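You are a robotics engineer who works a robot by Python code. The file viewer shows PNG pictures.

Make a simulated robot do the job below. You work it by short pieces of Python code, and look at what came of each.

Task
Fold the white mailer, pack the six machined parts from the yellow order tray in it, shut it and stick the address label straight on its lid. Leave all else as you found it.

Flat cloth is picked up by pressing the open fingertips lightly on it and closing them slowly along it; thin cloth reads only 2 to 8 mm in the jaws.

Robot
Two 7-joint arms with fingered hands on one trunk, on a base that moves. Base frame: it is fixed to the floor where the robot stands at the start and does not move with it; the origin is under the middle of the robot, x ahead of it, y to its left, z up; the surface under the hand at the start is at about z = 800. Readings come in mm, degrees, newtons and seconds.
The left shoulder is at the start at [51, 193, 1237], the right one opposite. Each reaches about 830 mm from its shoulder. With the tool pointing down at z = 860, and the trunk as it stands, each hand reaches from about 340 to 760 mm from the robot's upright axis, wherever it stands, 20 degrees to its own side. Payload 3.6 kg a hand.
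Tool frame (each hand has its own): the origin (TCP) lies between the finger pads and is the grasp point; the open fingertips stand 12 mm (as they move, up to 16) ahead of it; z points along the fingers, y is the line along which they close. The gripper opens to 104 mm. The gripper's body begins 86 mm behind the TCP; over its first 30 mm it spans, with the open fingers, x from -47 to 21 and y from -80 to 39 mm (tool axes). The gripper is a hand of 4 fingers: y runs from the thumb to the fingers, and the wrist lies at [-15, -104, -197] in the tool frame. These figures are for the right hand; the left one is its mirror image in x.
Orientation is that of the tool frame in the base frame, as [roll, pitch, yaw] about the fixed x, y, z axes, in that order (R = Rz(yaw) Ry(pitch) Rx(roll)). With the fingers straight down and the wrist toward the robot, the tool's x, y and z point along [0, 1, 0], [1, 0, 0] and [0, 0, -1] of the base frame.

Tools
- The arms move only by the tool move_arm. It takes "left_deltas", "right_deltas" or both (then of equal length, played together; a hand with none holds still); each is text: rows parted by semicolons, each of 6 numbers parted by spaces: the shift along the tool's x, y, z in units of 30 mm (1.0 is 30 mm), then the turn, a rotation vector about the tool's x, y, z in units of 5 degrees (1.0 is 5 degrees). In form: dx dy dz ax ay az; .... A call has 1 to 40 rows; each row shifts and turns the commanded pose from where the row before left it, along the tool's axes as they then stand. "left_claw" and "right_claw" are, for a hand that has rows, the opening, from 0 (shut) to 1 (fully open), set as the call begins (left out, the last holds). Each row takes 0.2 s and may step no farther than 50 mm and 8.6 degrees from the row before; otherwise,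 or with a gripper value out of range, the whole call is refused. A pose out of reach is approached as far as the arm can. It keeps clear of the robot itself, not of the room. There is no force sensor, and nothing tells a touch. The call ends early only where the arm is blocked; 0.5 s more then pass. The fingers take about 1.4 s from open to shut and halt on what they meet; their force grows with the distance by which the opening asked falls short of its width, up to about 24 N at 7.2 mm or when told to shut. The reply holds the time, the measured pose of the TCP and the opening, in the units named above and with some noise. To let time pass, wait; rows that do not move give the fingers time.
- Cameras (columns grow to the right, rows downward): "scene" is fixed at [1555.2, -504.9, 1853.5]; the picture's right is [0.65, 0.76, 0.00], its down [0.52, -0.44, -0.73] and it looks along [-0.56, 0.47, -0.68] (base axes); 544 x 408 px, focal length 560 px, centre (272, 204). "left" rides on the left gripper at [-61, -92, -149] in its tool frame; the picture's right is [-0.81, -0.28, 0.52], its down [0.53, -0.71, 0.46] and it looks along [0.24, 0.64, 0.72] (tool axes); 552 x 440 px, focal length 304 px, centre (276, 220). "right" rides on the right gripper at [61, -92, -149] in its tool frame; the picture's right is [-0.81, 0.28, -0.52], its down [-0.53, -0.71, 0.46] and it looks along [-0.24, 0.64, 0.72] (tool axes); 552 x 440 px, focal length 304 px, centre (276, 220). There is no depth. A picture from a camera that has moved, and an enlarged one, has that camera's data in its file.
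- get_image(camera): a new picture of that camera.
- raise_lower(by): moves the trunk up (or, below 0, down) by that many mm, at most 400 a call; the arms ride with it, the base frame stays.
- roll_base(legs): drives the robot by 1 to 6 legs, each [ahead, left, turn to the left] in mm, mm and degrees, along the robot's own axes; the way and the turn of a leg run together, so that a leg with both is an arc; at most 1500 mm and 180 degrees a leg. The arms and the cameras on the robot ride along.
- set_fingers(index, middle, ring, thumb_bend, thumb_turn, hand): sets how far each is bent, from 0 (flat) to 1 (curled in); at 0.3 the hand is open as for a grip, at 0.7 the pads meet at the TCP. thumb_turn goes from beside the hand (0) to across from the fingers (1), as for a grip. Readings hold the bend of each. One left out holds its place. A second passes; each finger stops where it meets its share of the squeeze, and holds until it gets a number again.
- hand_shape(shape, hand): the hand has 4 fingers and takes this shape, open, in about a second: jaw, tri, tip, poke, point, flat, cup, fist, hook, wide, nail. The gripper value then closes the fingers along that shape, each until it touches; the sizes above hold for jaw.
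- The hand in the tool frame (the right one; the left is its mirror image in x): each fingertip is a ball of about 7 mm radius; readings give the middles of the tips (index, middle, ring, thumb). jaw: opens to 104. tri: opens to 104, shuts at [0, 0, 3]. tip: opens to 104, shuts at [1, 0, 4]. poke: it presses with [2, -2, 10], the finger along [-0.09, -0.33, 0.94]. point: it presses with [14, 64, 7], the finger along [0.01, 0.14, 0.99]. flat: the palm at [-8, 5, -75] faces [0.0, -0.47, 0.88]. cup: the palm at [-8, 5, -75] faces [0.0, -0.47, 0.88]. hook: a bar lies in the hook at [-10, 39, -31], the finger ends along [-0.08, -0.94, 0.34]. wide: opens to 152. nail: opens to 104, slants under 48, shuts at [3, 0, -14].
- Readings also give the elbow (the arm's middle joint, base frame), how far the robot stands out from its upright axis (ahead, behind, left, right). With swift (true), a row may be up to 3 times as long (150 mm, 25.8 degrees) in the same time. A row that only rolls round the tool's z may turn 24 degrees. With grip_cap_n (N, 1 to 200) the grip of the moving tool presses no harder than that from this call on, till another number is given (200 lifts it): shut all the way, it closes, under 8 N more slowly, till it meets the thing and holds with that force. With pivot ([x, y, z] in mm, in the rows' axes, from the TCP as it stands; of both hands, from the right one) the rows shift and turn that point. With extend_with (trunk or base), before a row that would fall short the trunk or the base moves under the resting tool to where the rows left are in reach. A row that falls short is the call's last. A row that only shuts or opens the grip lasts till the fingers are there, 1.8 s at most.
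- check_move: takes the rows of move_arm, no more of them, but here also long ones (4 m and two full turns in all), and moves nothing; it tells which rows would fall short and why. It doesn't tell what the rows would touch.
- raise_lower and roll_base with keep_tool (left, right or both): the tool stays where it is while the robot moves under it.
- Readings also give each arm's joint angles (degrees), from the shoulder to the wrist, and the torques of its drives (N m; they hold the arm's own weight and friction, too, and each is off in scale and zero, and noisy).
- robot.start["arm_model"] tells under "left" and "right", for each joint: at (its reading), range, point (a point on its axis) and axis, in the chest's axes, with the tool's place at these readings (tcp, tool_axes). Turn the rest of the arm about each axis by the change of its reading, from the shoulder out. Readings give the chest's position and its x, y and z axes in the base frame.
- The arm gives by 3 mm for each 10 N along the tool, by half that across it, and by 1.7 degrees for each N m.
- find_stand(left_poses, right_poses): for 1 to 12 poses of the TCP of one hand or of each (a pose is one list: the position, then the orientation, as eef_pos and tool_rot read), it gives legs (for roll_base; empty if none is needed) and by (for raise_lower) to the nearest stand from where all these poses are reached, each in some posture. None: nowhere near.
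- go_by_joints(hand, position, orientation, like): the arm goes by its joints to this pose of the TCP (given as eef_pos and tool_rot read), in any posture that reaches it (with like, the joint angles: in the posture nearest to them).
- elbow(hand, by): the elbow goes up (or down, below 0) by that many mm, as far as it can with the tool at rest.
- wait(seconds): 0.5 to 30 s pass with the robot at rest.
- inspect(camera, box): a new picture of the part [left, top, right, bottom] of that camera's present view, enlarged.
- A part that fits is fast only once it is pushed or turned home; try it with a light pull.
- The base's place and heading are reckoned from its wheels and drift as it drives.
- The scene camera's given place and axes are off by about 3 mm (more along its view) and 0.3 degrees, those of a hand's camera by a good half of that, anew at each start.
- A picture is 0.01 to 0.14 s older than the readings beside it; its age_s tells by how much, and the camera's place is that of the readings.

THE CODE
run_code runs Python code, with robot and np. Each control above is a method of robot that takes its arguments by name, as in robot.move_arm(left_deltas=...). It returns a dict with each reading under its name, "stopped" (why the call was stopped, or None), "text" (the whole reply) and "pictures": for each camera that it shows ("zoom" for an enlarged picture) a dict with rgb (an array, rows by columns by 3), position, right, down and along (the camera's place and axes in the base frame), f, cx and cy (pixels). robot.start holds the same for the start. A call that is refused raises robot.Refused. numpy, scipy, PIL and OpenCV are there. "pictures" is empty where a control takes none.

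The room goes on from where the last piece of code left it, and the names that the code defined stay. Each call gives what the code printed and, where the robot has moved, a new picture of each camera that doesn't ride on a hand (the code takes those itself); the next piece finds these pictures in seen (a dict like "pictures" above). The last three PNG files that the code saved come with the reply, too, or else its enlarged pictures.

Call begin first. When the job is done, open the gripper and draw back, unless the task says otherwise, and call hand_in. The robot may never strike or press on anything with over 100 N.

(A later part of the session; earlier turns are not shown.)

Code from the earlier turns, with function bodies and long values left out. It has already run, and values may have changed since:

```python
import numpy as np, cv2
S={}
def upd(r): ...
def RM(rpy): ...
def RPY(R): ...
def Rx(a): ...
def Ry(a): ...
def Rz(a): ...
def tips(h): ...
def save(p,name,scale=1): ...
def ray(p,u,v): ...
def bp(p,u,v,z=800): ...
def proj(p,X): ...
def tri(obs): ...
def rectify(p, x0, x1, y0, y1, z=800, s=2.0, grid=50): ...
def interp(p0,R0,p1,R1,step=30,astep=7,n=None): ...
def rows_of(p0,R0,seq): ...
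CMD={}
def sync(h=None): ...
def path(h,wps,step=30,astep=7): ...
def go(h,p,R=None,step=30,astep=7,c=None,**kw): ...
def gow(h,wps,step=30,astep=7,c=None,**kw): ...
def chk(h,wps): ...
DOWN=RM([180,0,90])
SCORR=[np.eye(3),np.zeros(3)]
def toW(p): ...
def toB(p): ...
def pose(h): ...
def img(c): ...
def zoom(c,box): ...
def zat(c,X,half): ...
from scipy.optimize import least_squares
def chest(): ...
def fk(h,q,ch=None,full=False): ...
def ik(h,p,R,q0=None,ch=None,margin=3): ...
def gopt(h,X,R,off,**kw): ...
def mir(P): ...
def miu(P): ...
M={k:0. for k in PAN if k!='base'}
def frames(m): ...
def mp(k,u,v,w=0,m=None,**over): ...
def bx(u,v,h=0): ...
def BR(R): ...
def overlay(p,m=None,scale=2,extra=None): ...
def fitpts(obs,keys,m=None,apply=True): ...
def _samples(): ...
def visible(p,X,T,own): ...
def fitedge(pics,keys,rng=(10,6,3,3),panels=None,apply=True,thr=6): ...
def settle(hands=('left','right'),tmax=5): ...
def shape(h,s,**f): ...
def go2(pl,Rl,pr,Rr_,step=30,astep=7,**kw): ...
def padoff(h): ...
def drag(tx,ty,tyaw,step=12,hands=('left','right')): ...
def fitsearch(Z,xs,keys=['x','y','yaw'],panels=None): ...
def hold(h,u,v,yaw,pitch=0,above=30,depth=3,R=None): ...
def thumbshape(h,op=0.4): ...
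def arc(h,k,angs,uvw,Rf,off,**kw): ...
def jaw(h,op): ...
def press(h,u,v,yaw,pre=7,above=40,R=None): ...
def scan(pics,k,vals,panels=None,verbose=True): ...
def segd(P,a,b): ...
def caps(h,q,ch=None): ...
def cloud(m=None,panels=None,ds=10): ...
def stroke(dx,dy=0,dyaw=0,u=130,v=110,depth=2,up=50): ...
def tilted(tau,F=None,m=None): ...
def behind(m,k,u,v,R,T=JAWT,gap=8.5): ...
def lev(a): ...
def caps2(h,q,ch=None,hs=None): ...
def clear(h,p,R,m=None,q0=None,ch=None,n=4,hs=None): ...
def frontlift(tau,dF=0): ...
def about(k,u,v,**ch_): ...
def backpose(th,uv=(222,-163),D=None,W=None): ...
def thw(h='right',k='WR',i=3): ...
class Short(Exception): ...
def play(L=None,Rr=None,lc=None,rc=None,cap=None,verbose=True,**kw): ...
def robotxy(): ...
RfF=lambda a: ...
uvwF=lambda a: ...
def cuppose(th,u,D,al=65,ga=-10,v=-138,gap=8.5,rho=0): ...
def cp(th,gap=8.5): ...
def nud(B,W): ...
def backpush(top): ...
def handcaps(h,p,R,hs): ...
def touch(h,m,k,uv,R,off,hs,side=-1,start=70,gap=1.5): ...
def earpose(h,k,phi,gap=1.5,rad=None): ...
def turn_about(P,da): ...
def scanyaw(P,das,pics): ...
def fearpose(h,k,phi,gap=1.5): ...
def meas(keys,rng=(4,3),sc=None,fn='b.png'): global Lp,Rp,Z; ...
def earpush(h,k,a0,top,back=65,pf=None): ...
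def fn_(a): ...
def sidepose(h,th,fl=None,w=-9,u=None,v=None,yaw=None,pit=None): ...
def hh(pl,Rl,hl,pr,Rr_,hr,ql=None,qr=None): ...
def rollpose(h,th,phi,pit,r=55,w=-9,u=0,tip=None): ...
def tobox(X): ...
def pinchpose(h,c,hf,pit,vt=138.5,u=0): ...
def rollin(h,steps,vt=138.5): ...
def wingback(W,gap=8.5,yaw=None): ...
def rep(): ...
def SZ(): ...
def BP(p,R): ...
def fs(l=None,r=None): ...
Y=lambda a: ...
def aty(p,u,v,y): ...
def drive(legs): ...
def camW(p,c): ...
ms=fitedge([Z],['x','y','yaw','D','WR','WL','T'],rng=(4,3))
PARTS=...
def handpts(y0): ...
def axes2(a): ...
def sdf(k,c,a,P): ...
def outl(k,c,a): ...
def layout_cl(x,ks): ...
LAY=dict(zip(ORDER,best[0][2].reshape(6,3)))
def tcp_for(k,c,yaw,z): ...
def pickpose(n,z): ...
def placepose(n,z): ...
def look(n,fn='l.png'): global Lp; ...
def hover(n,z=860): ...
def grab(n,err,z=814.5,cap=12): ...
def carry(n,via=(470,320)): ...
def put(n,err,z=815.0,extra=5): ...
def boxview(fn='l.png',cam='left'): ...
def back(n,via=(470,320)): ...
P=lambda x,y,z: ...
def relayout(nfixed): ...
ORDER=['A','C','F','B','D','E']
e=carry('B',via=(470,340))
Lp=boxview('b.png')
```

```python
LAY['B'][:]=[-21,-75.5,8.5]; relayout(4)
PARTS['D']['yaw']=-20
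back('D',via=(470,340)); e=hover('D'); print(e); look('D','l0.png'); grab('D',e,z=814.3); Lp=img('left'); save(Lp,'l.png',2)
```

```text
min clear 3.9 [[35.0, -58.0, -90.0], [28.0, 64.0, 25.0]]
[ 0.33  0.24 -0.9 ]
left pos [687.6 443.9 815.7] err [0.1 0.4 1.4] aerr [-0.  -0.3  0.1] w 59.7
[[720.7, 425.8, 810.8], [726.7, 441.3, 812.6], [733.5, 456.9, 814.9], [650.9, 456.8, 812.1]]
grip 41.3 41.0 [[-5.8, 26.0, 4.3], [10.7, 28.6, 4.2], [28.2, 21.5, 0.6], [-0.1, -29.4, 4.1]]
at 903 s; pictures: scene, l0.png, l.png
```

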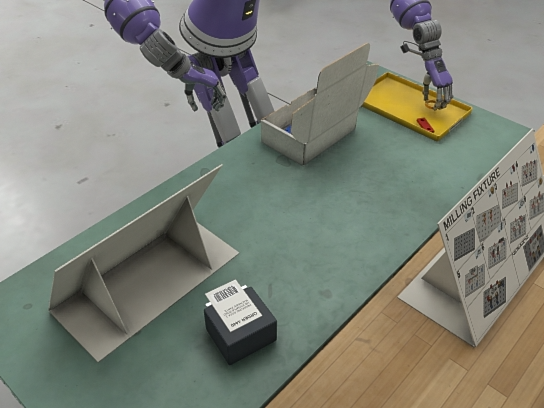

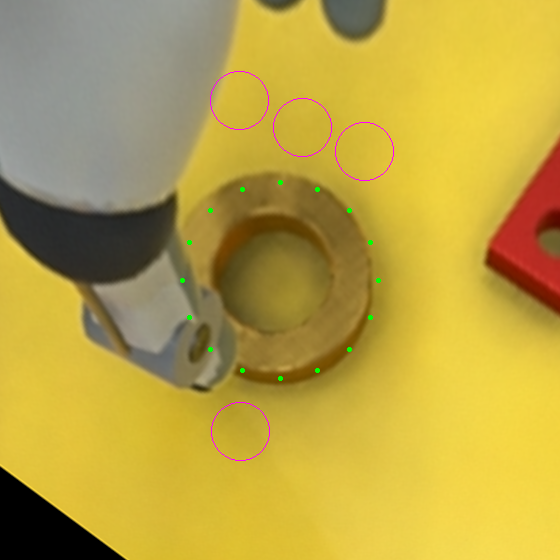

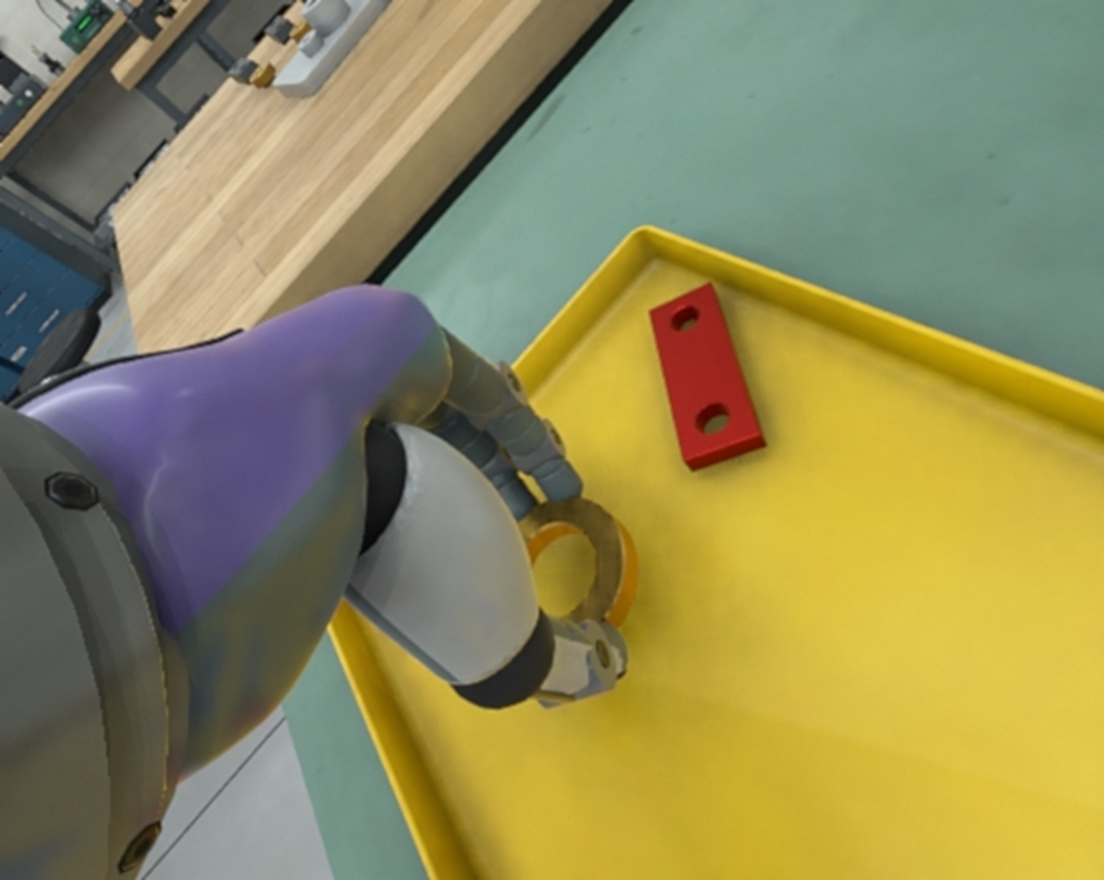

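```python
LAY['D'][:]=[35,-58,-89]
e=carry('D',via=(480,370)); print(e); put('D',e,z=815.3,extra=3); Lp=boxview('b.png')
PARTS['E']['yaw']=-20; PARTS['E']['c']=(690,400); back('E',via=(470,340)); print(S['left_joint angles'])
Lp=img('left'); rectify(Lp,640,800,300,460,z=812.5,s=4,grid=20).save('l.png')
```

```text
every row is in reach

w 40.9 [97.7, 3.8, -90.3, 75.1, 90.8, -50.4, -22.6]
[-1.09  0.95  0.6 ]
left pos [508.9  12.3 814.8] err [-1.3 -1.1 -0.5] aerr [-0.2  0.1  0.4] w 41.0
41.0 [[-6.1, 31.3, 4.4], [10.2, 33.7, 4.1], [28.3, 27.7, 1.8], [-0.5, -35.3, 2.2]]
[97.4, 42.6, -86.2, 76.2, 70.2, -46.4, 19.0]
at 926 s; pictures: scene, b.png, l.png
```

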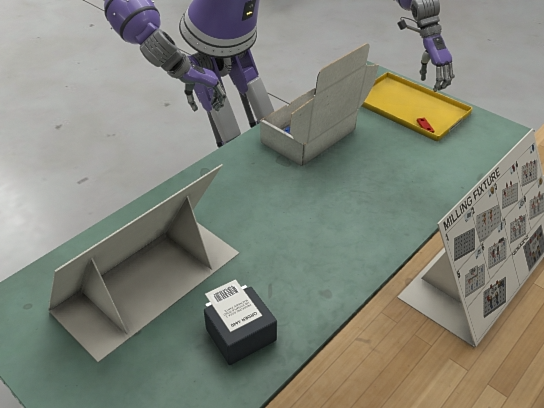

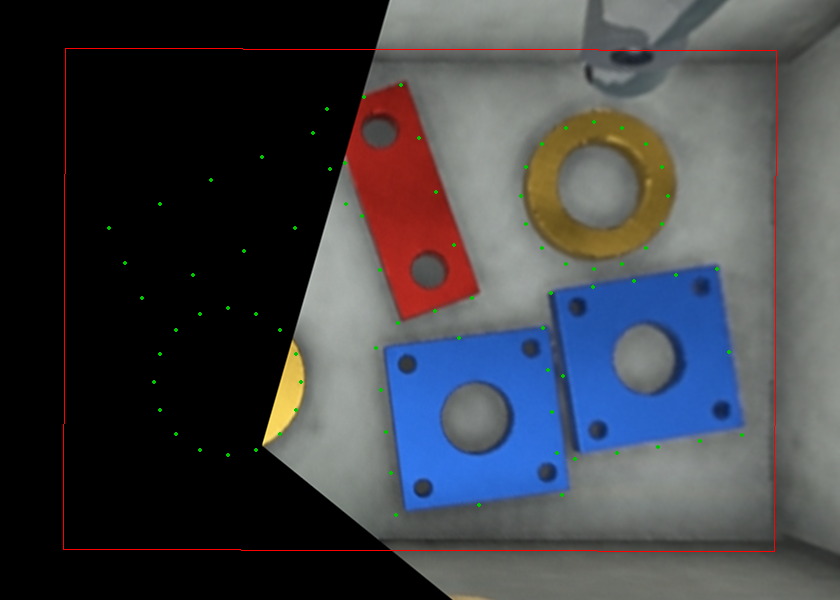

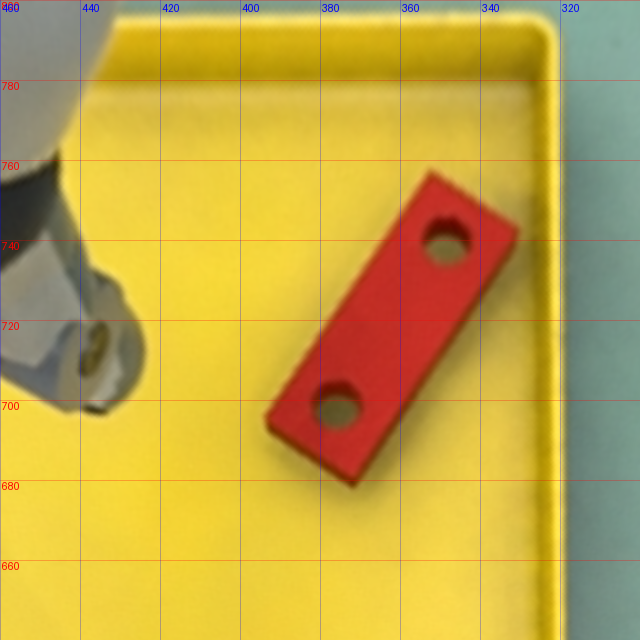

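```python
go('left',CMD['left'][0],None,c=0.37,verbose=False); settle(['left'])
R=Rz(-10)@Ry(-20)@DOWN; th=np.array(S['left_fingertips'][3])
P=lambda x,y,z:(np.array([x,y,z])-R@th,R)
wps=[P(699,376,870),P(699,376,830)]; print(chk('left',wps)[:22]); gow('left',wps,step=15,verbose=False); t=tips('left')[3]; print(t)
d=np.array([699,376,830])-t
P2=lambda x,y,z:P(x+d[0],y+d[1],z+d[2]*0.5)
gow('left',[P2(699,376,816)],step=3); print(tips('left').round(1).tolist())
gow('left',[P2(679,390,816),P2(668,420,816),P2(664,478,816)],step=6); print(tips('left')[3])
gow('left',[P2(664,476,850)],step=8,verbose=False)
go('left',[690,440,900],Y(5),verbose=False)
Lp=img('left'); rectify(Lp,600,760,370,530,z=812.5,s=4,grid=20).save('l.png'); save(Lp,'l0.png',2)
```

```text
every row is in reach

[698.44 376.15 828.32]
left pos [723.2 371.9 830.2] err [-0.4  0.2  1. ] aerr [-0.   0.3 -0. ] w 38.4
[[749.2, 361.9, 835.4], [750.2, 379.0, 835.3], [753.4, 394.6, 838.1], [701.0, 375.8, 819.0]]
left pos [687.2 473.1 831.3] err [-1.5 -0.6  2.1] aerr [-0.   0.3 -0. ] w 40.3
[662.75 477.06 819.15]
at 939 s; pictures: scene, l.png, l0.png
```

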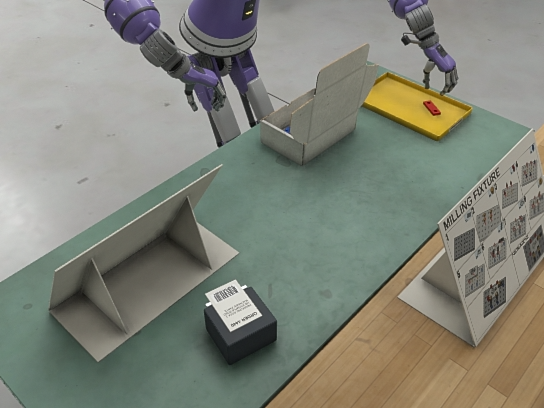

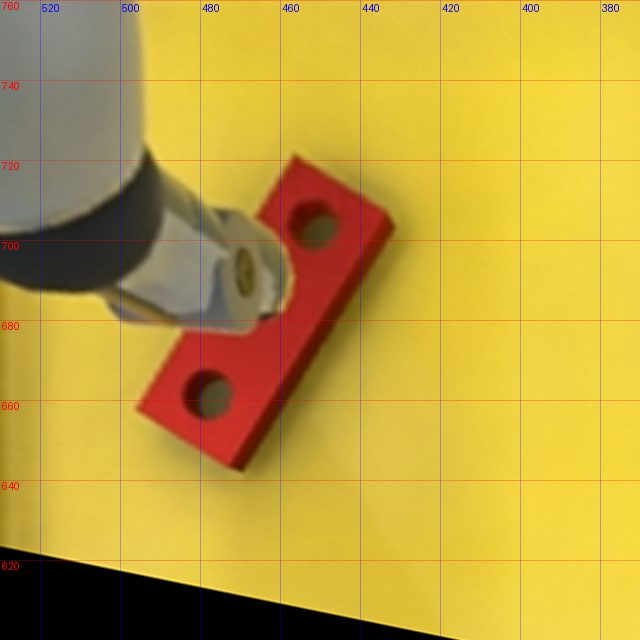

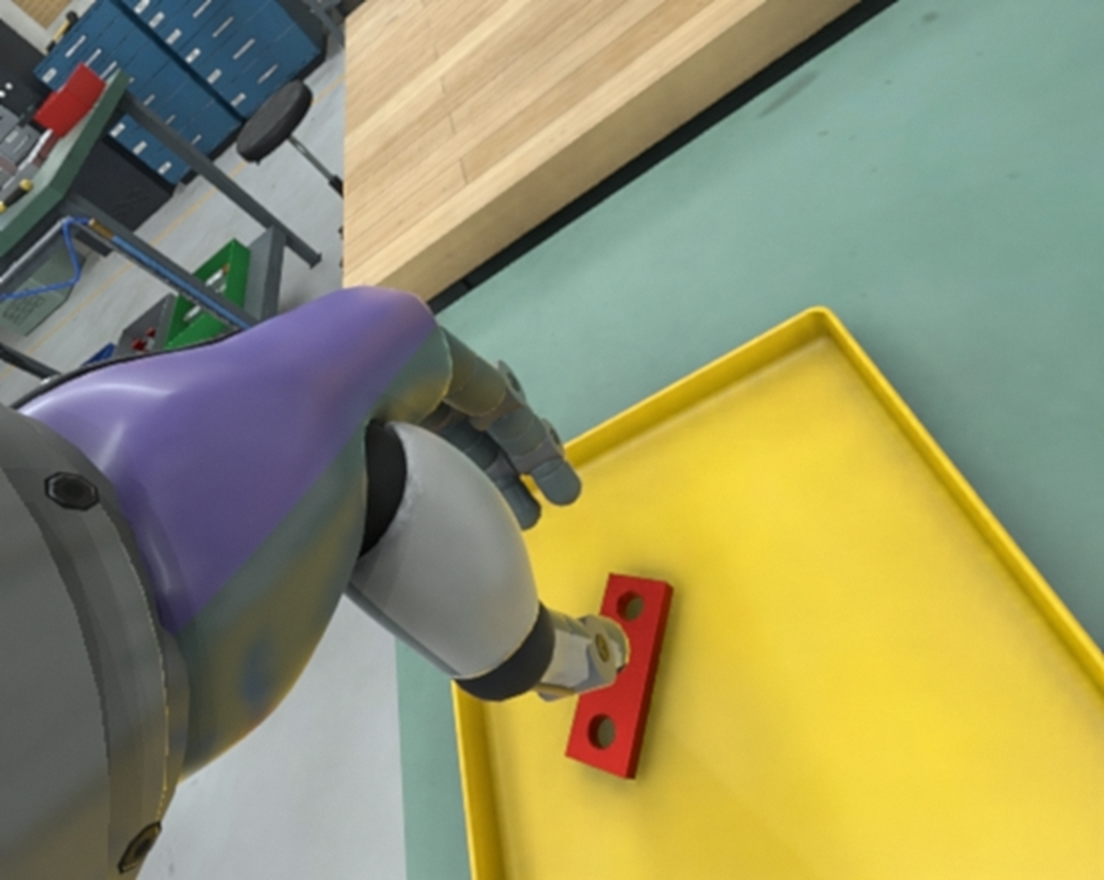

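```python
Z=SZ(); m2=fitedge([Z],['x','y','yaw','D','WR','WL','T'],rng=(5,3),apply=False); print('before',{k:round(ms[k],1) for k in('x','y','yaw')})
PARTS['E'].update(c=(682.7,464.8),yaw=58)
t=chk('left',[pickpose('E',930),pickpose('E',814)]); print(t[:100])
if 'every row' in t:
    e=hover('E'); print(e,S['left_joint angles']); look('E','l0.png'); grab('E',e); Lp=img('left'); save(Lp,'l.png',2)
```

```text
{'x': 481.8, 'y': 67.3, 'yaw': -1.1, 'D': -4.4, 'WR': 5.5, 'WL': -1.4, 'T': -0.8} n 139 med 0.36
before {'x': 481.2, 'y': 69.2, 'yaw': -0.7}
every row is in reach
left fingertips at the last pose, as now bent (base frame): [[707.0, 951.0, 80
[-2.44 -1.06  0.6 ] [89.9, 28.3, -85.6, 61.6, 38.4, -80.0, 100.2]
left pos [687.6 461.7 816.5] err [-0.4 -1.8  2. ] aerr [-0.2 -0.1 -0. ] w 37.9
[[706.6, 480.0, 812.5], [692.2, 490.0, 812.1], [678.5, 499.3, 815.2], [672.7, 439.3, 813.8]]
grip 23.1 23.1 [[-6.2, 17.8, 4.5], [10.8, 16.9, 3.2], [27.8, 15.9, 0.7], [0.8, -21.3, 3.1]]
at 948 s; pictures: scene, l0.png, l.png
```

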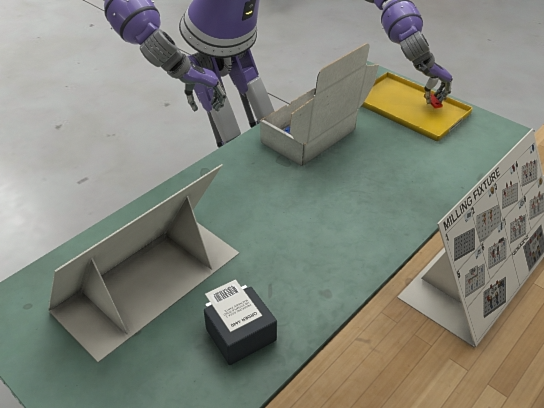

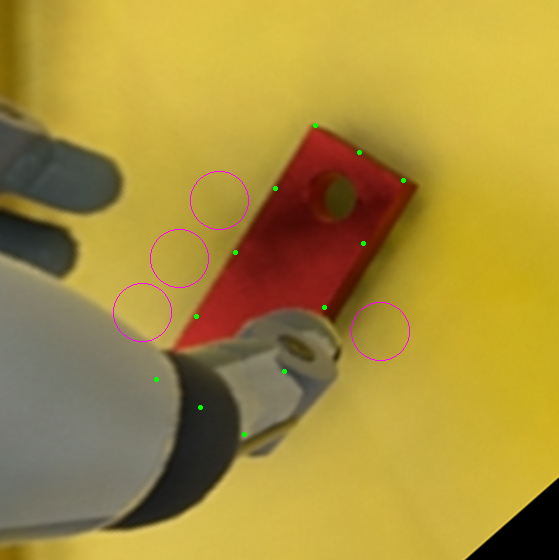

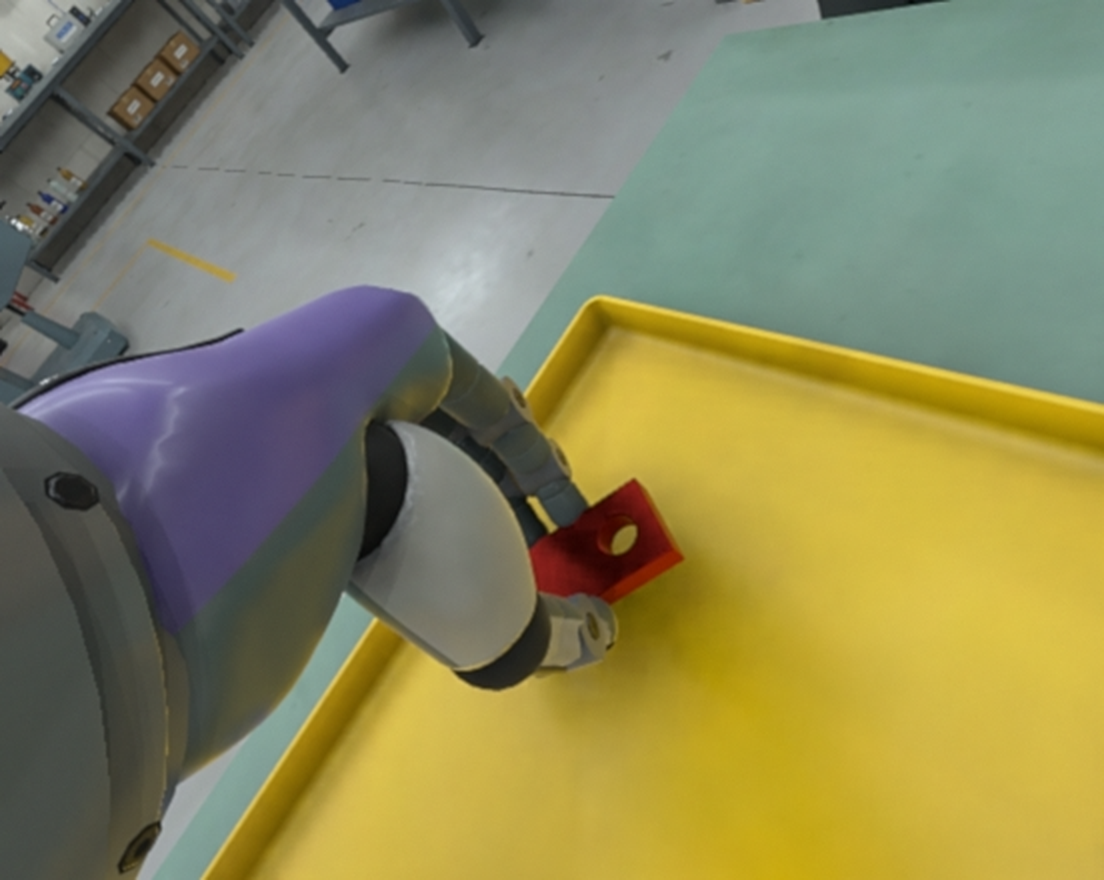

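```python
M.update(x=478.6,y=71.2,yaw=-0.6)
p,R=CMD['left']; gow('left',[(np.array([p[0],p[1],900.]),R),(np.array([560,450,930.]),Y(25))],step=20,astep=5,verbose=False)
LAY['E'][:]=[28,63,24]
e=carry('E',via=(470,350)); print(e); put('E',e,z=816,extra=3); Lp=boxview('b.png'); save(Lp,'l.png',2); save(SZ(),'z.png',2)
```

```text
every row is in reach

w 22.8 [102.4, 4.6, -99.3, 99.5, 47.3, -100.3, 119.1]
[ 1.3  -0.23 -1.8 ]
left pos [508.6 132.1 815.8] err [-0.1  1.3 -0.2] aerr [-0.1 -0.2  0.1] w 22.6
22.6 [[-6.1, 21.2, 3.2], [11.6, 21.6, 3.0], [26.0, 22.6, -0.1], [0.3, -23.8, 3.5]]
at 964 s; pictures: scene, b.png, l.png, z.png
```

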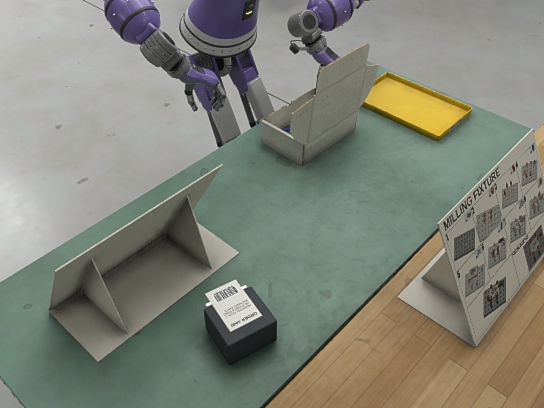

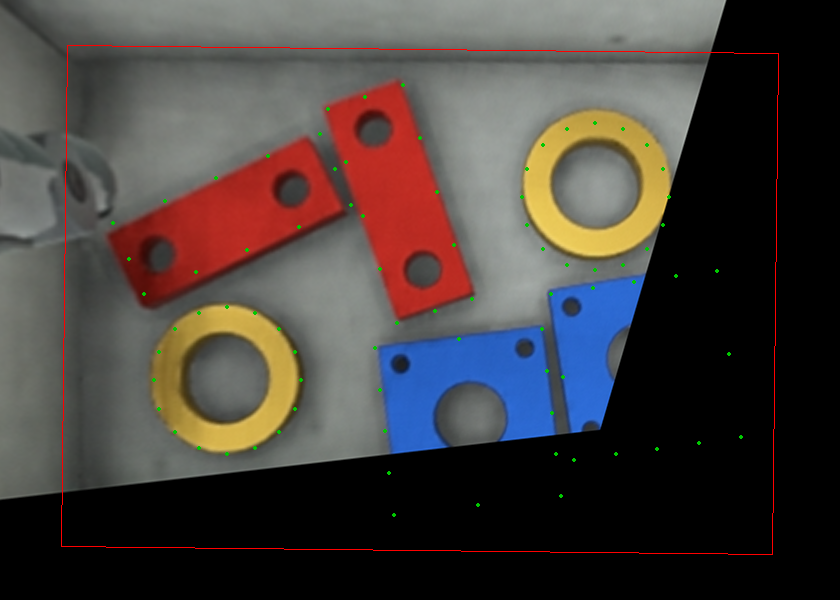

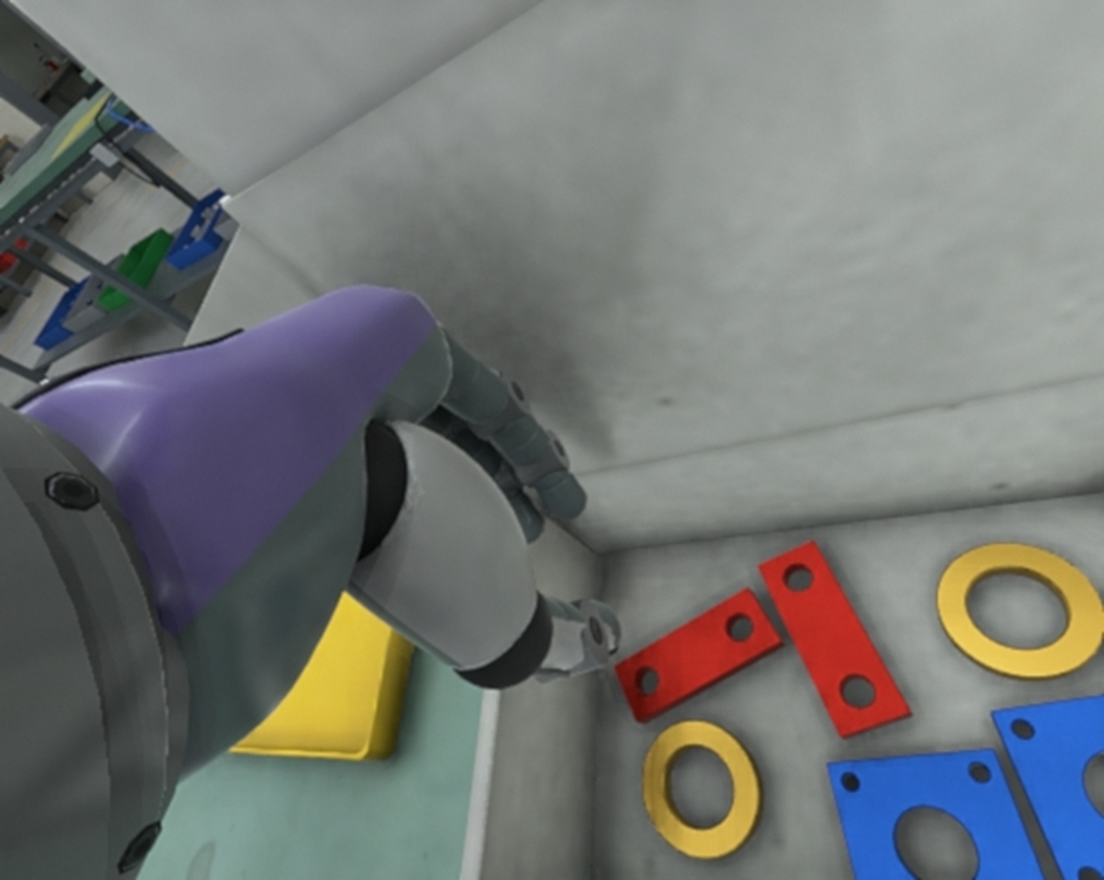

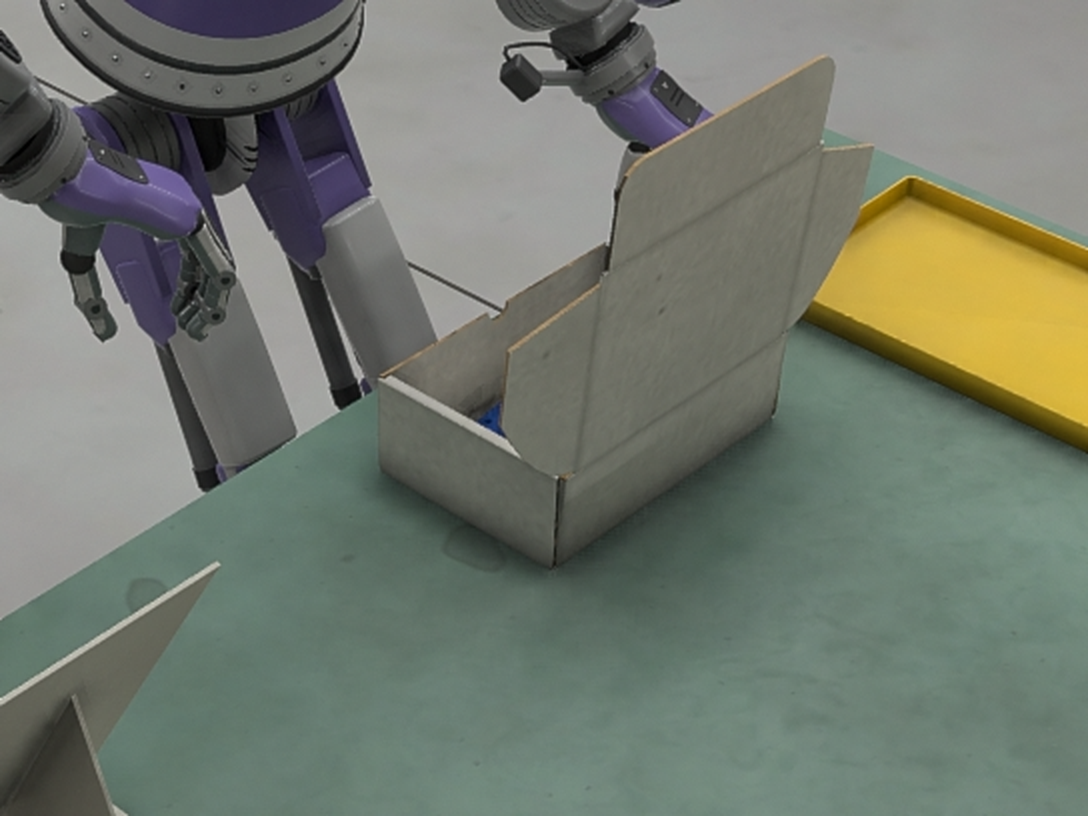

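```python
gow('left',[(np.array([470,170,960.]),Y(0)),(np.array([450,400,1010.]),Y(-45))],verbose=False)
go('right',[380,-130,1000],Y(65),verbose=False)
drive([[0,-127,0]])
Z=SZ(); ms=fitedge([Z],['x','y','yaw','D','WR','WL','T'],rng=(5,3),apply=False)
Lp=img('left'); Rp=img('right'); mh=fitedge([Lp,Rp],['x','y','yaw','D','WR','WL'],rng=(8,5,3),apply=False)
overlay(Lp,mh).save('l.png'); overlay(Rp,mh).save('r.png'); print(S['left_joint angles'],S['right_joint angles'])
```

```text
time: 970.4 left_eef_pos: [478.5, 716.0, 1010.1] left_tool_rot: [179.7, 0.1, 52.0] left_grip_width: 27.7 left_shape: jaw left_bend: [0.59, 0.59, 0.59, (array([48.1, 72.1]), 0.40000000000000036) [ 449.23  276.41 1010.1 ] [ 379.73 -254.37 1000.1 ]
{'x': 481.9, 'y': 67.2, 'yaw': -1.0, 'D': -5.4, 'WR': 7.4, 'WL': -1.3, 'T': 4.7} n 144 med 0.46
{'x': 479.0, 'y': 72.2, 'yaw': -0.8, 'D': -3.8, 'WR': 7.9, 'WL': 3.1} n 219 med 0.69
[121.8, 78.7, -108.8, 131.0, 80.5, -45.6, 9.6] [45.1, 106.9, -44.4, 121.3, 131.4, -43.5, -66.4]
at 970 s; pictures: scene, l.png, r.png
```

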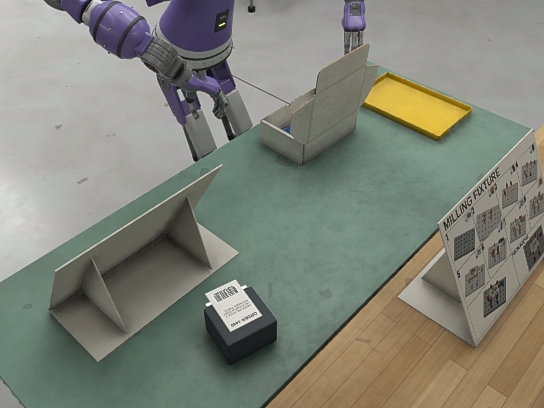

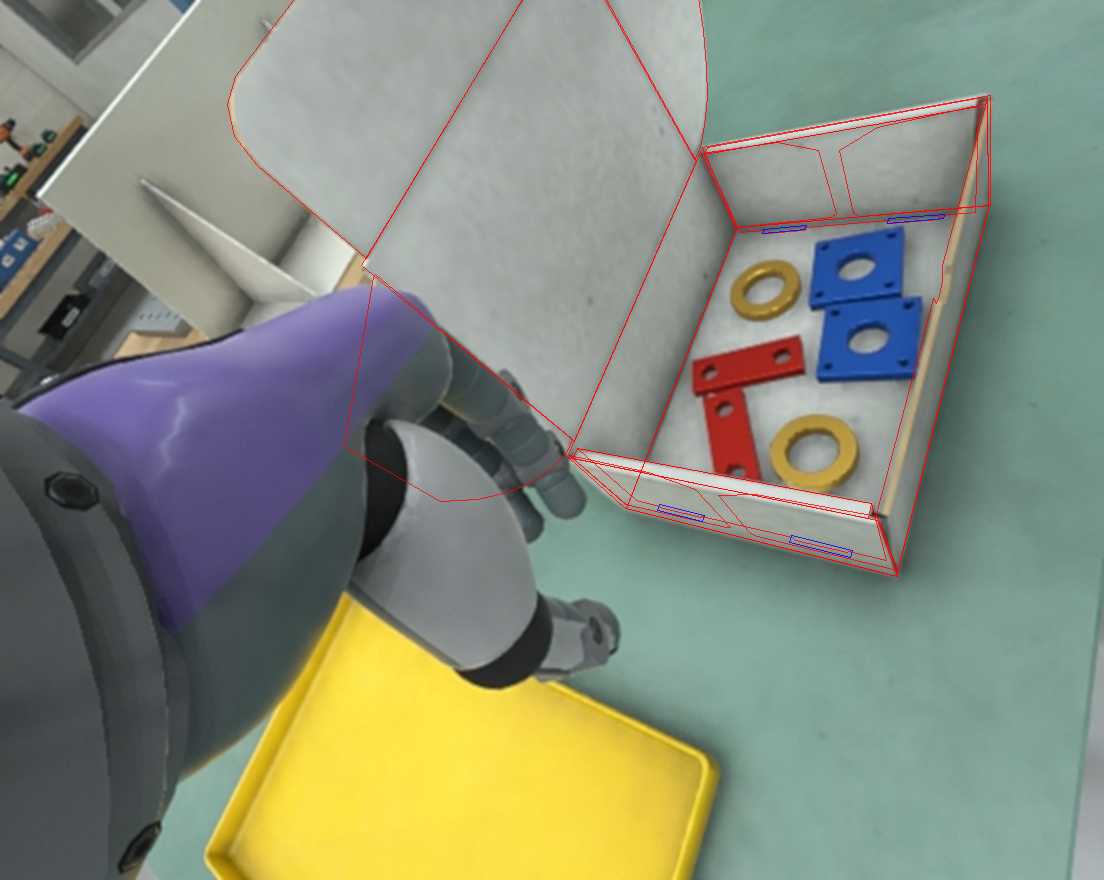

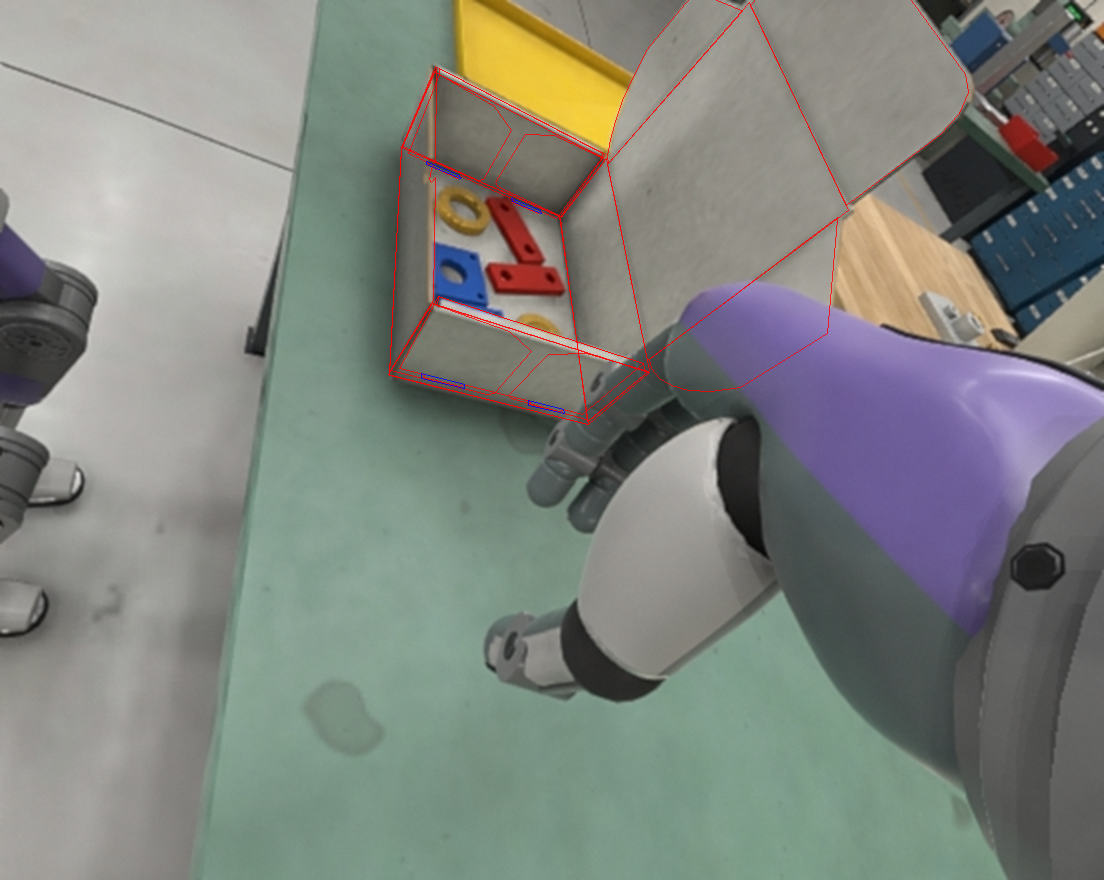

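```python
SCORR[1]=SCORR[1]+np.array([-1.5,3.5,0])
M.update(x=479.3,y=71.8,yaw=-0.8,D=-4.3,WR=7.5,WL=0.5,T=3)
def jawm(y0):
    f=[[(xb,24,-68),(xk,55-(59-y0)*.45,-42),(xt,y0+(59-y0)*.17,-17+z-4),(xt,y0,z)] for xb,xk,xt,z in((8,7,6,4),(-11,-11,-11,4),(-30,-29,-27,0))]
    return dict(f=f,t=[(18,-38,-98),(8,-52+(59-y0)*.25,-58),(3,-60+(59-y0)*.68,-24),(0,-y0,3)])
def lidR(m=None):
    m=M if m is None else m; return Ry(90-m['B']-m['D'])
RLp=BR(lidR()@Rx(-30)@DOWN); pLp=mp('WL',303,123,0)
sd=np.array([48,23,-39,91,62,-71,-47.])
print('left pinch',clear('left',pLp,RLp,None,None,hs=jawm(25),n=5)); print(clear('left',pLp,RLp,None,sd,hs=jawm(25),n=2))
print(clear('left',pLp-RLp[:,2]*90,RLp,None,None,hs=jawm(25),n=3))
def wingpush(h,W,gap=1.5,uv=(266,172)):
    s=1 if h=='left' else -1; k='WL' if h=='left' else 'WR'; m=dict(M); m[k]=W
    yaw=np.interp(W,[0,30,60,90,125],[92,98,95,82,55]); R=BR(Rz(-s*yaw)@Ry(-45)@DOWN)
    off=(np.interp(W,[0,60,90,125],[6,6,-4,-11]),7,4)
    p,c=touch(h,m,k,(uv[0],s*uv[1]),R,off,jawm(7),side=-1,start=45,gap=gap)
    return p,R,m,c
q=sd
for W in (7,20,40,60,80,100,120):
    p,R,m,c=wingpush('right',W); r_=clear('right',p,R,m,q,hs=jawm(7),n=12); q=r_[0]
    print(W,c,tobox(p).round(0),r_[0],r_[1],[x for x in r_[2] if x[2]!='WR' or x[1][:3] not in('idx','mid','rin','th2')][:3])
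```

```text
left pinch (array([ 113.,   56., -101.,  108.,   74.,  -41.,   70.]), 0.0, [(17, 'idx2', 'D'), (17, 'mid2', 'WL'), (17, 'ring2', 'WL'), (18, 'th2', 'WL'), (23, 'idx1', 'WL')])
(array([ 56.,  29., -18., 108.,  50., -88.,  43.]), 0.0, [(17, 'idx2', 'D'), (17, 'mid2', 'WL')])
(array([ 125.,   60., -103.,  104.,   92.,  -47.,   55.]), 0.0, [(48, 'idx2', 'T'), (52, 'th2', 'T'), (61, 'mid2', 'T')])
7 idx1 [ 107. -180.  179.] [  68.   25.   -7.   42.  104. -106.  -91.] 0.0 [(23, 'th1', 'WR'), (26, 'palmA', 'WR')]
20 idx2 [  93. -179.  181.] [  66.   25.   -7.   46.  105. -108.  -90.] 0.0 [(26, 'th1', 'WR'), (29, 'palmA', 'WR')]
40 idx2 [  74. -171.  183.] [  61.   26.   -5.   55.  107. -107.  -86.] 0.0 [(33, 'palmA', 'WR'), (33, 'th1', 'WR')]
60 idx2 [  59. -158.  184.] [  55.   26.   -3.   66.  108. -103.  -81.] 0.0 [(38, 'palmA', 'WR'), (38, 'th1', 'WR')]
80 idx2 [  42. -143.  185.] [ 43.  25.   2.  83. 106. -92. -73.] 0.0 [(41, 'th1', 'WR'), (42, 'palmA', 'WR')]
100 idx2 [  32. -121.  186.] [ 33.  22.   6. 100.  99. -80. -65.] 0.0 [(41, 'th1', 'WR'), (44, 'palmA', 'WR')]
120 idx2 [ 31. -96. 185.] [ 23.  15.   8. 115.  83. -67. -55.] 0.0 [(41, 'th1', 'WR'), (43, 'palmB', 'WR')]
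at 970 s; pictures: none, as the robot has not moved
```

```python
wl=[(pLp-RLp[:,2]*90+[-60,0,0],RLp),(pLp-RLp[:,2]*80,RLp)]
print(chk('left',wl+[(pLp,RLp)])[:22]); gow('left',wl,c=0.36,verbose=False); settle(['left'])
meas(['x','y','yaw','D','WL','T','WR'],rng=(4,3),fn=None)
RLp=BR(lidR()@Rx(-30)@DOWN); pLp=mp('WL',303,123,0)
go('left',pLp,RLp,step=10); go('left',pLp,RLp,c=0,cap=24,verbose=False); settle(['left']); print(S['left_grip_width'],S['left_fingertips'])
def lidto(h,D1,n=3):
    m0=dict(M); T0=frames(m0)['D']; p,R=CMD[h]; seq=[]
    for D in np.linspace(M['D'],D1,n+1)[1:]:
        m=dict(M); m['D']=D; T1=frames(m)['D']; A=T1[0]@T0[0].T; seq.append((A@(p-T0[1])+T1[1],A@R))
    gow(h,seq,step=10,astep=4); M['D']=D1
lidto('left',-8)
p,R,m,c=wingpush('right',M['WR'],gap=14)
wr=[(bx(0,-290,195),R),(bx(118,-255,182),R),(p,R)]
q=None
for a,b in wr: r_=clear('right',a,b,None,q,hs=jawm(7),n=2); q=r_[0]; print(r_)
t=chk('right',wr); print(t[:22])
if 'every row' in t: gow('right',wr,c=0,step=20)
meas(['x','y','yaw','D','WL','T','WR'],rng=(5,3)); save(Rp,'r.png',2); print(S['right_joint angles'])
```

```text
every row is in reach

{'x': 479.0, 'y': 70.9, 'yaw': -0.6, 'D': -4.7, 'WL': 2.1, 'T': 3.3, 'WR': 6.7} n 309 med 0.71
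left pos [ 583.3  191.5 1019.9] err [ 1.4 -1.3  1.2] aerr [ 0.1 -0.2 -0.3] w 35.2
0.0 [[-8.0, 7.2, 4.2], [9.9, 6.9, 3.3], [28.2, 3.1, 0.3], [-1.6, -5.7, 2.5]]
left pos [ 588.6  191.3 1017.7] err [-1.2 -1.5  0.1] aerr [ 0.1 -0.2 -0.3] w 0.0
(array([  58.,   60.,  -40.,   65.,  149.,  -96., -100.]), 0.0, [(72, 'wrist', 'STAND'), (89, 'flange', 'STAND')])
(array([  87.,   31.,  -49.,   11.,  133., -110., -111.]), 10.7, [(1, 'wrist', 'STAND'), (49, 'idx2', 'WR')])
(array([  85.,   25.,  -49.,   14.,  134., -104., -108.]), 0.0, [(14, 'idx1', 'WR'), (16, 'idx2', 'WR')])
right hand would fall 
{'x': 479.8, 'y': 70.7, 'yaw': -0.7, 'D': -9.9, 'WL': 6.5, 'T': 7.1, 'WR': 8.6} n 302 med 0.62
[44.7, 106.6, -44.4, 121.1, 131.0, -43.5, -66.3]
at 981 s; pictures: scene, b.png, r.png
```

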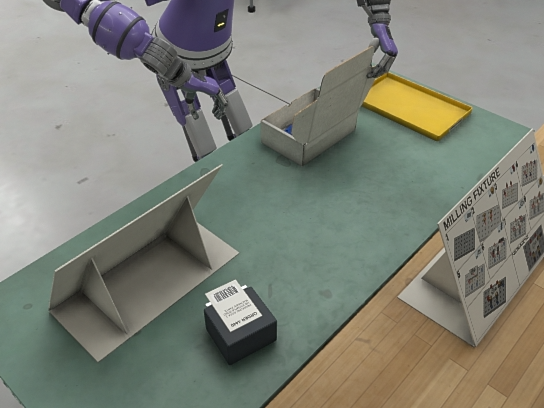

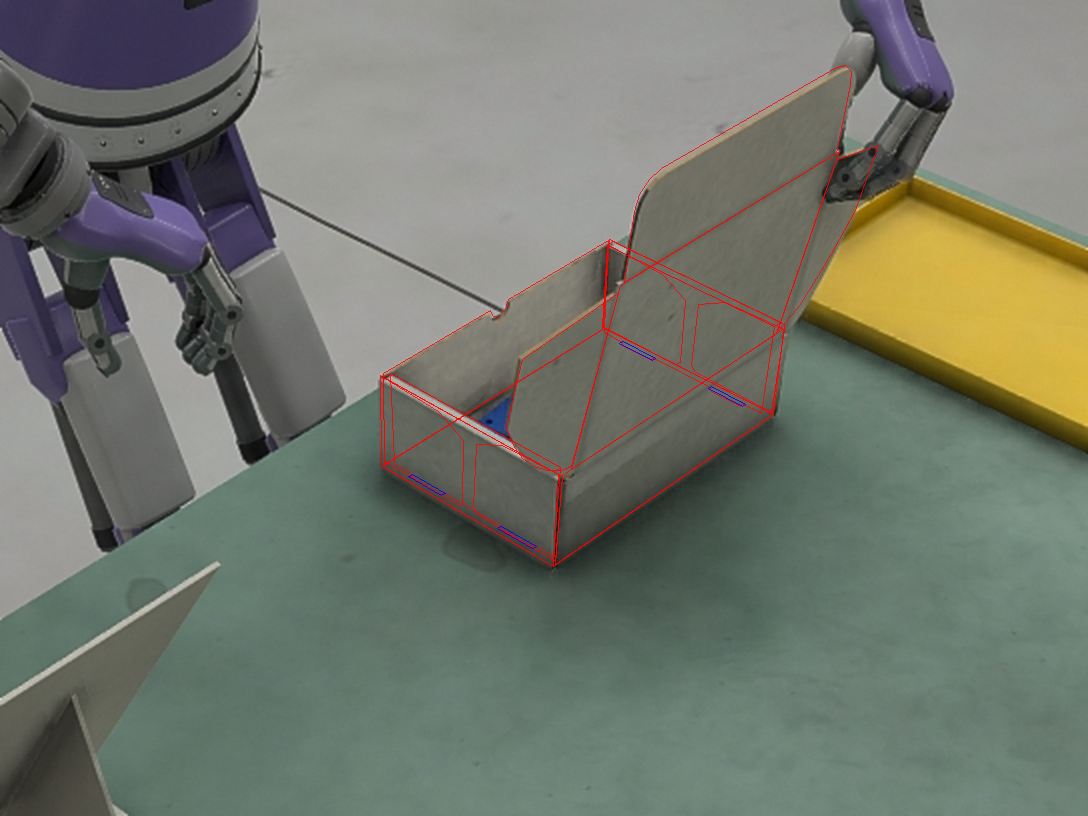

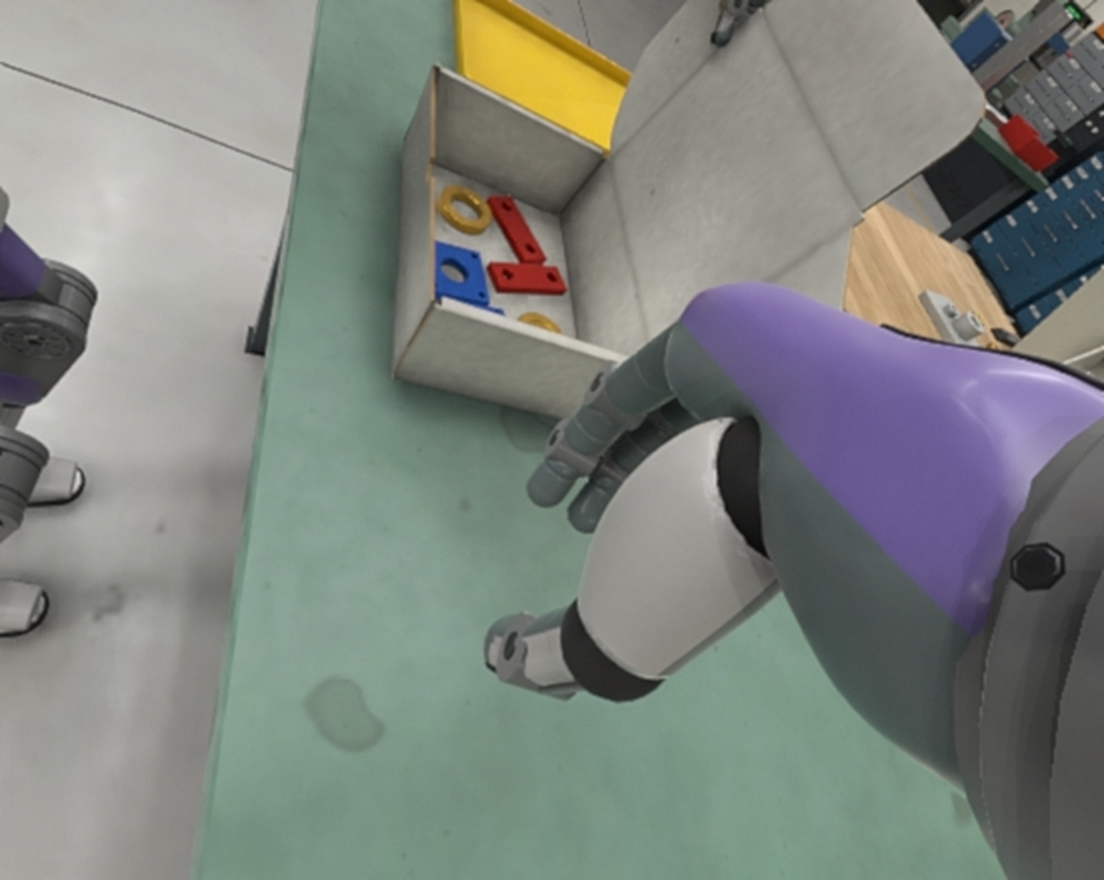

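```python
def wingpush(h,W,gap=1.5,uv=(266,172)):
    s=1 if h=='left' else -1; k='WL' if h=='left' else 'WR'; m=dict(M); m[k]=W
    yaw=np.interp(W,[0,30,60,90,125],[76,84,88,82,55]); pit=np.interp(W,[0,60,90],[-30,-38,-45]); R=BR(Rz(-s*yaw)@Ry(pit)@DOWN)
    off=(np.interp(W,[0,60,90,125],[6,6,-4,-11]),7,4)
    p,c=touch(h,m,k,(uv[0],s*uv[1]),R,off,jawm(7),side=-1,start=45,gap=gap)
    return p,R,m,c
p,R,m,c=wingpush('right',M['WR'],gap=10); print(tobox(p),c)
wr=[(bx(0,-250,200),R),(bx(tobox(p)[0],-228,182),R),(p,R)]
q=None
for a,b in wr: r_=clear('right',a,b,None,q,hs=jawm(7),n=12); q=r_[0]; print(r_[0],r_[1],r_[2][:1],[x for x in r_[2] if x[2]=='STAND'][:1])
wp2=[]
for W in (8,20,35,50,65,80,95,108):
    p,R,m,c=wingpush('right',W); wp2.append((p,R)); r_=clear('right',p,R,m,q,hs=jawm(7),n=12); q=r_[0]
    print(W,c,tobox(p).round(0),r_[0],r_[1],[x for x in r_[2] if x[2]!='WR' or x[1][:3] not in('idx','mid','rin','th2')][:2])
print(chk('right',wr+wp2)[:200])
```

```text
[ 127.86 -184.31  176.93] idx1
[ 49.  75. -39.  95. 145. -61. -88.] 0.0 [(87, 'ring2', 'WR')] []
[ 74.  49. -49.  60. 132. -75. -86.] 0.0 [(32, 'idx1', 'WR')] [(63, 'wrist', 'STAND')]
[ 72.  47. -50.  66. 130. -68. -83.] 0.0 [(10, 'idx1', 'WR')] []
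8 idx1 [ 120. -183.  179.] [ 71.  49. -50.  70. 130. -66. -81.] 0.0 [(20, 'th1', 'WR'), (23, 'palmA', 'WR')]
20 idx1 [ 107. -183.  181.] [ 70.  49. -49.  70. 132. -70. -84.] 0.0 [(24, 'palmA', 'WR'), (25, 'th1', 'WR')]
35 idx1 [  90. -177.  184.] [ 68.  50. -48.  72. 135. -72. -85.] 0.0 [(27, 'palmA', 'WR'), (30, 'th1', 'WR')]
50 idx1 [  76. -167.  187.] [ 66.  50. -47.  75. 136. -72. -86.] 0.0 [(29, 'palmA', 'WR'), (33, 'th1', 'WR')]
65 idx2 [  64. -156.  189.] [ 64.  51. -46.  78. 138. -70. -87.] 0.0 [(34, 'palmA', 'WR'), (37, 'th1', 'WR')]
80 idx2 [  52. -143.  189.] [ 58.  53. -44.  84. 141. -64. -88.] 0.0 [(39, 'palmA', 'WR'), (40, 'th1', 'WR')]
95 idx2 [  44. -127.  190.] [ 52.  55. -41.  93. 143. -53. -88.] 0.0 [(41, 'th1', 'WR'), (44, 'palmA', 'WR')]
108 idx2 [  41. -111.  190.] [ 46.  59. -41. 104. 141. -35. -85.] 0.0 [(41, 'th1', 'WR'), (45, 'palmA', 'WR')]
every row is in reach
right fingertips at the last pose, as now bent (base frame): [[588.0, 431.0, 1005.0], [604.0, 426.0, 1005.0], [620.0, 419.0, 1008.0], [583.0, 393.0, 968.0]]
at 981 s; pictures: scene
```

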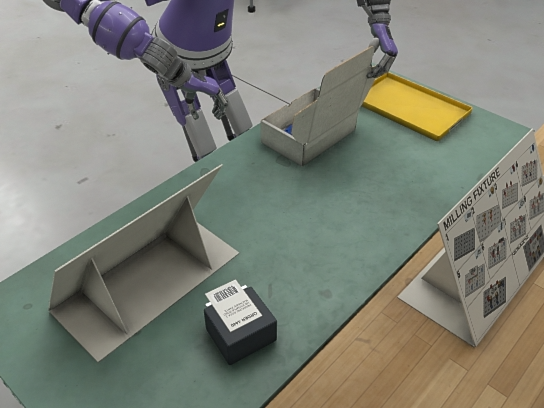

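```python
go('right',CMD['right'][0],None,c=0,verbose=False); settle(['right'])
gow('right',wr,step=20,verbose=False)
gow('right',wp2[:6],step=9)
M['WR']=78; meas(['x','y','yaw','D','WR','T'],rng=(8,5,3),fn='b0.png')
wp3=[wingpush('right',W)[:2] for W in (92,104,116)]; print(chk('right',wp3)[:22]); gow('right',wp3,step=8)
M['WR']=114; meas(['x','y','yaw','D','WR','T'],rng=(8,5,3),fn='b1.png')
gow('right',[wingpush('right',W)[:2] for W in (100,85,70)]+[wingpush('right',62,gap=12)[:2]],step=10,verbose=False)
M['WR']=78; meas(['x','y','yaw','D','WR','T'],rng=(8,5,3))
```

```text
right pos [530.  -75.1 990.7] err [-0.5 -2.   1.3] aerr [ 0.1  0.1 -0.1] w 0.0
{'x': 485.4, 'y': 74.6, 'yaw': -0.8, 'D': -5.3, 'WR': 86.8, 'T': -9.0} n 169 med 0.68
every row is in reach

right pos [517.4 -28.7 985.6] err [ 1.1 -1.9 -0.6] aerr [ 0.1 -0.  -0.3] w 0.0
{'x': 485.5, 'y': 76.2, 'yaw': -1.1, 'D': -5.3, 'WR': 113.6, 'T': -8.1} n 144 med 0.62
{'x': 483.4, 'y': 82.7, 'yaw': -1.9, 'D': -5.9, 'WR': 68.9, 'T': -7.5} n 127 med 0.72
at 994 s; pictures: scene, b0.png, b1.png, b.png
```

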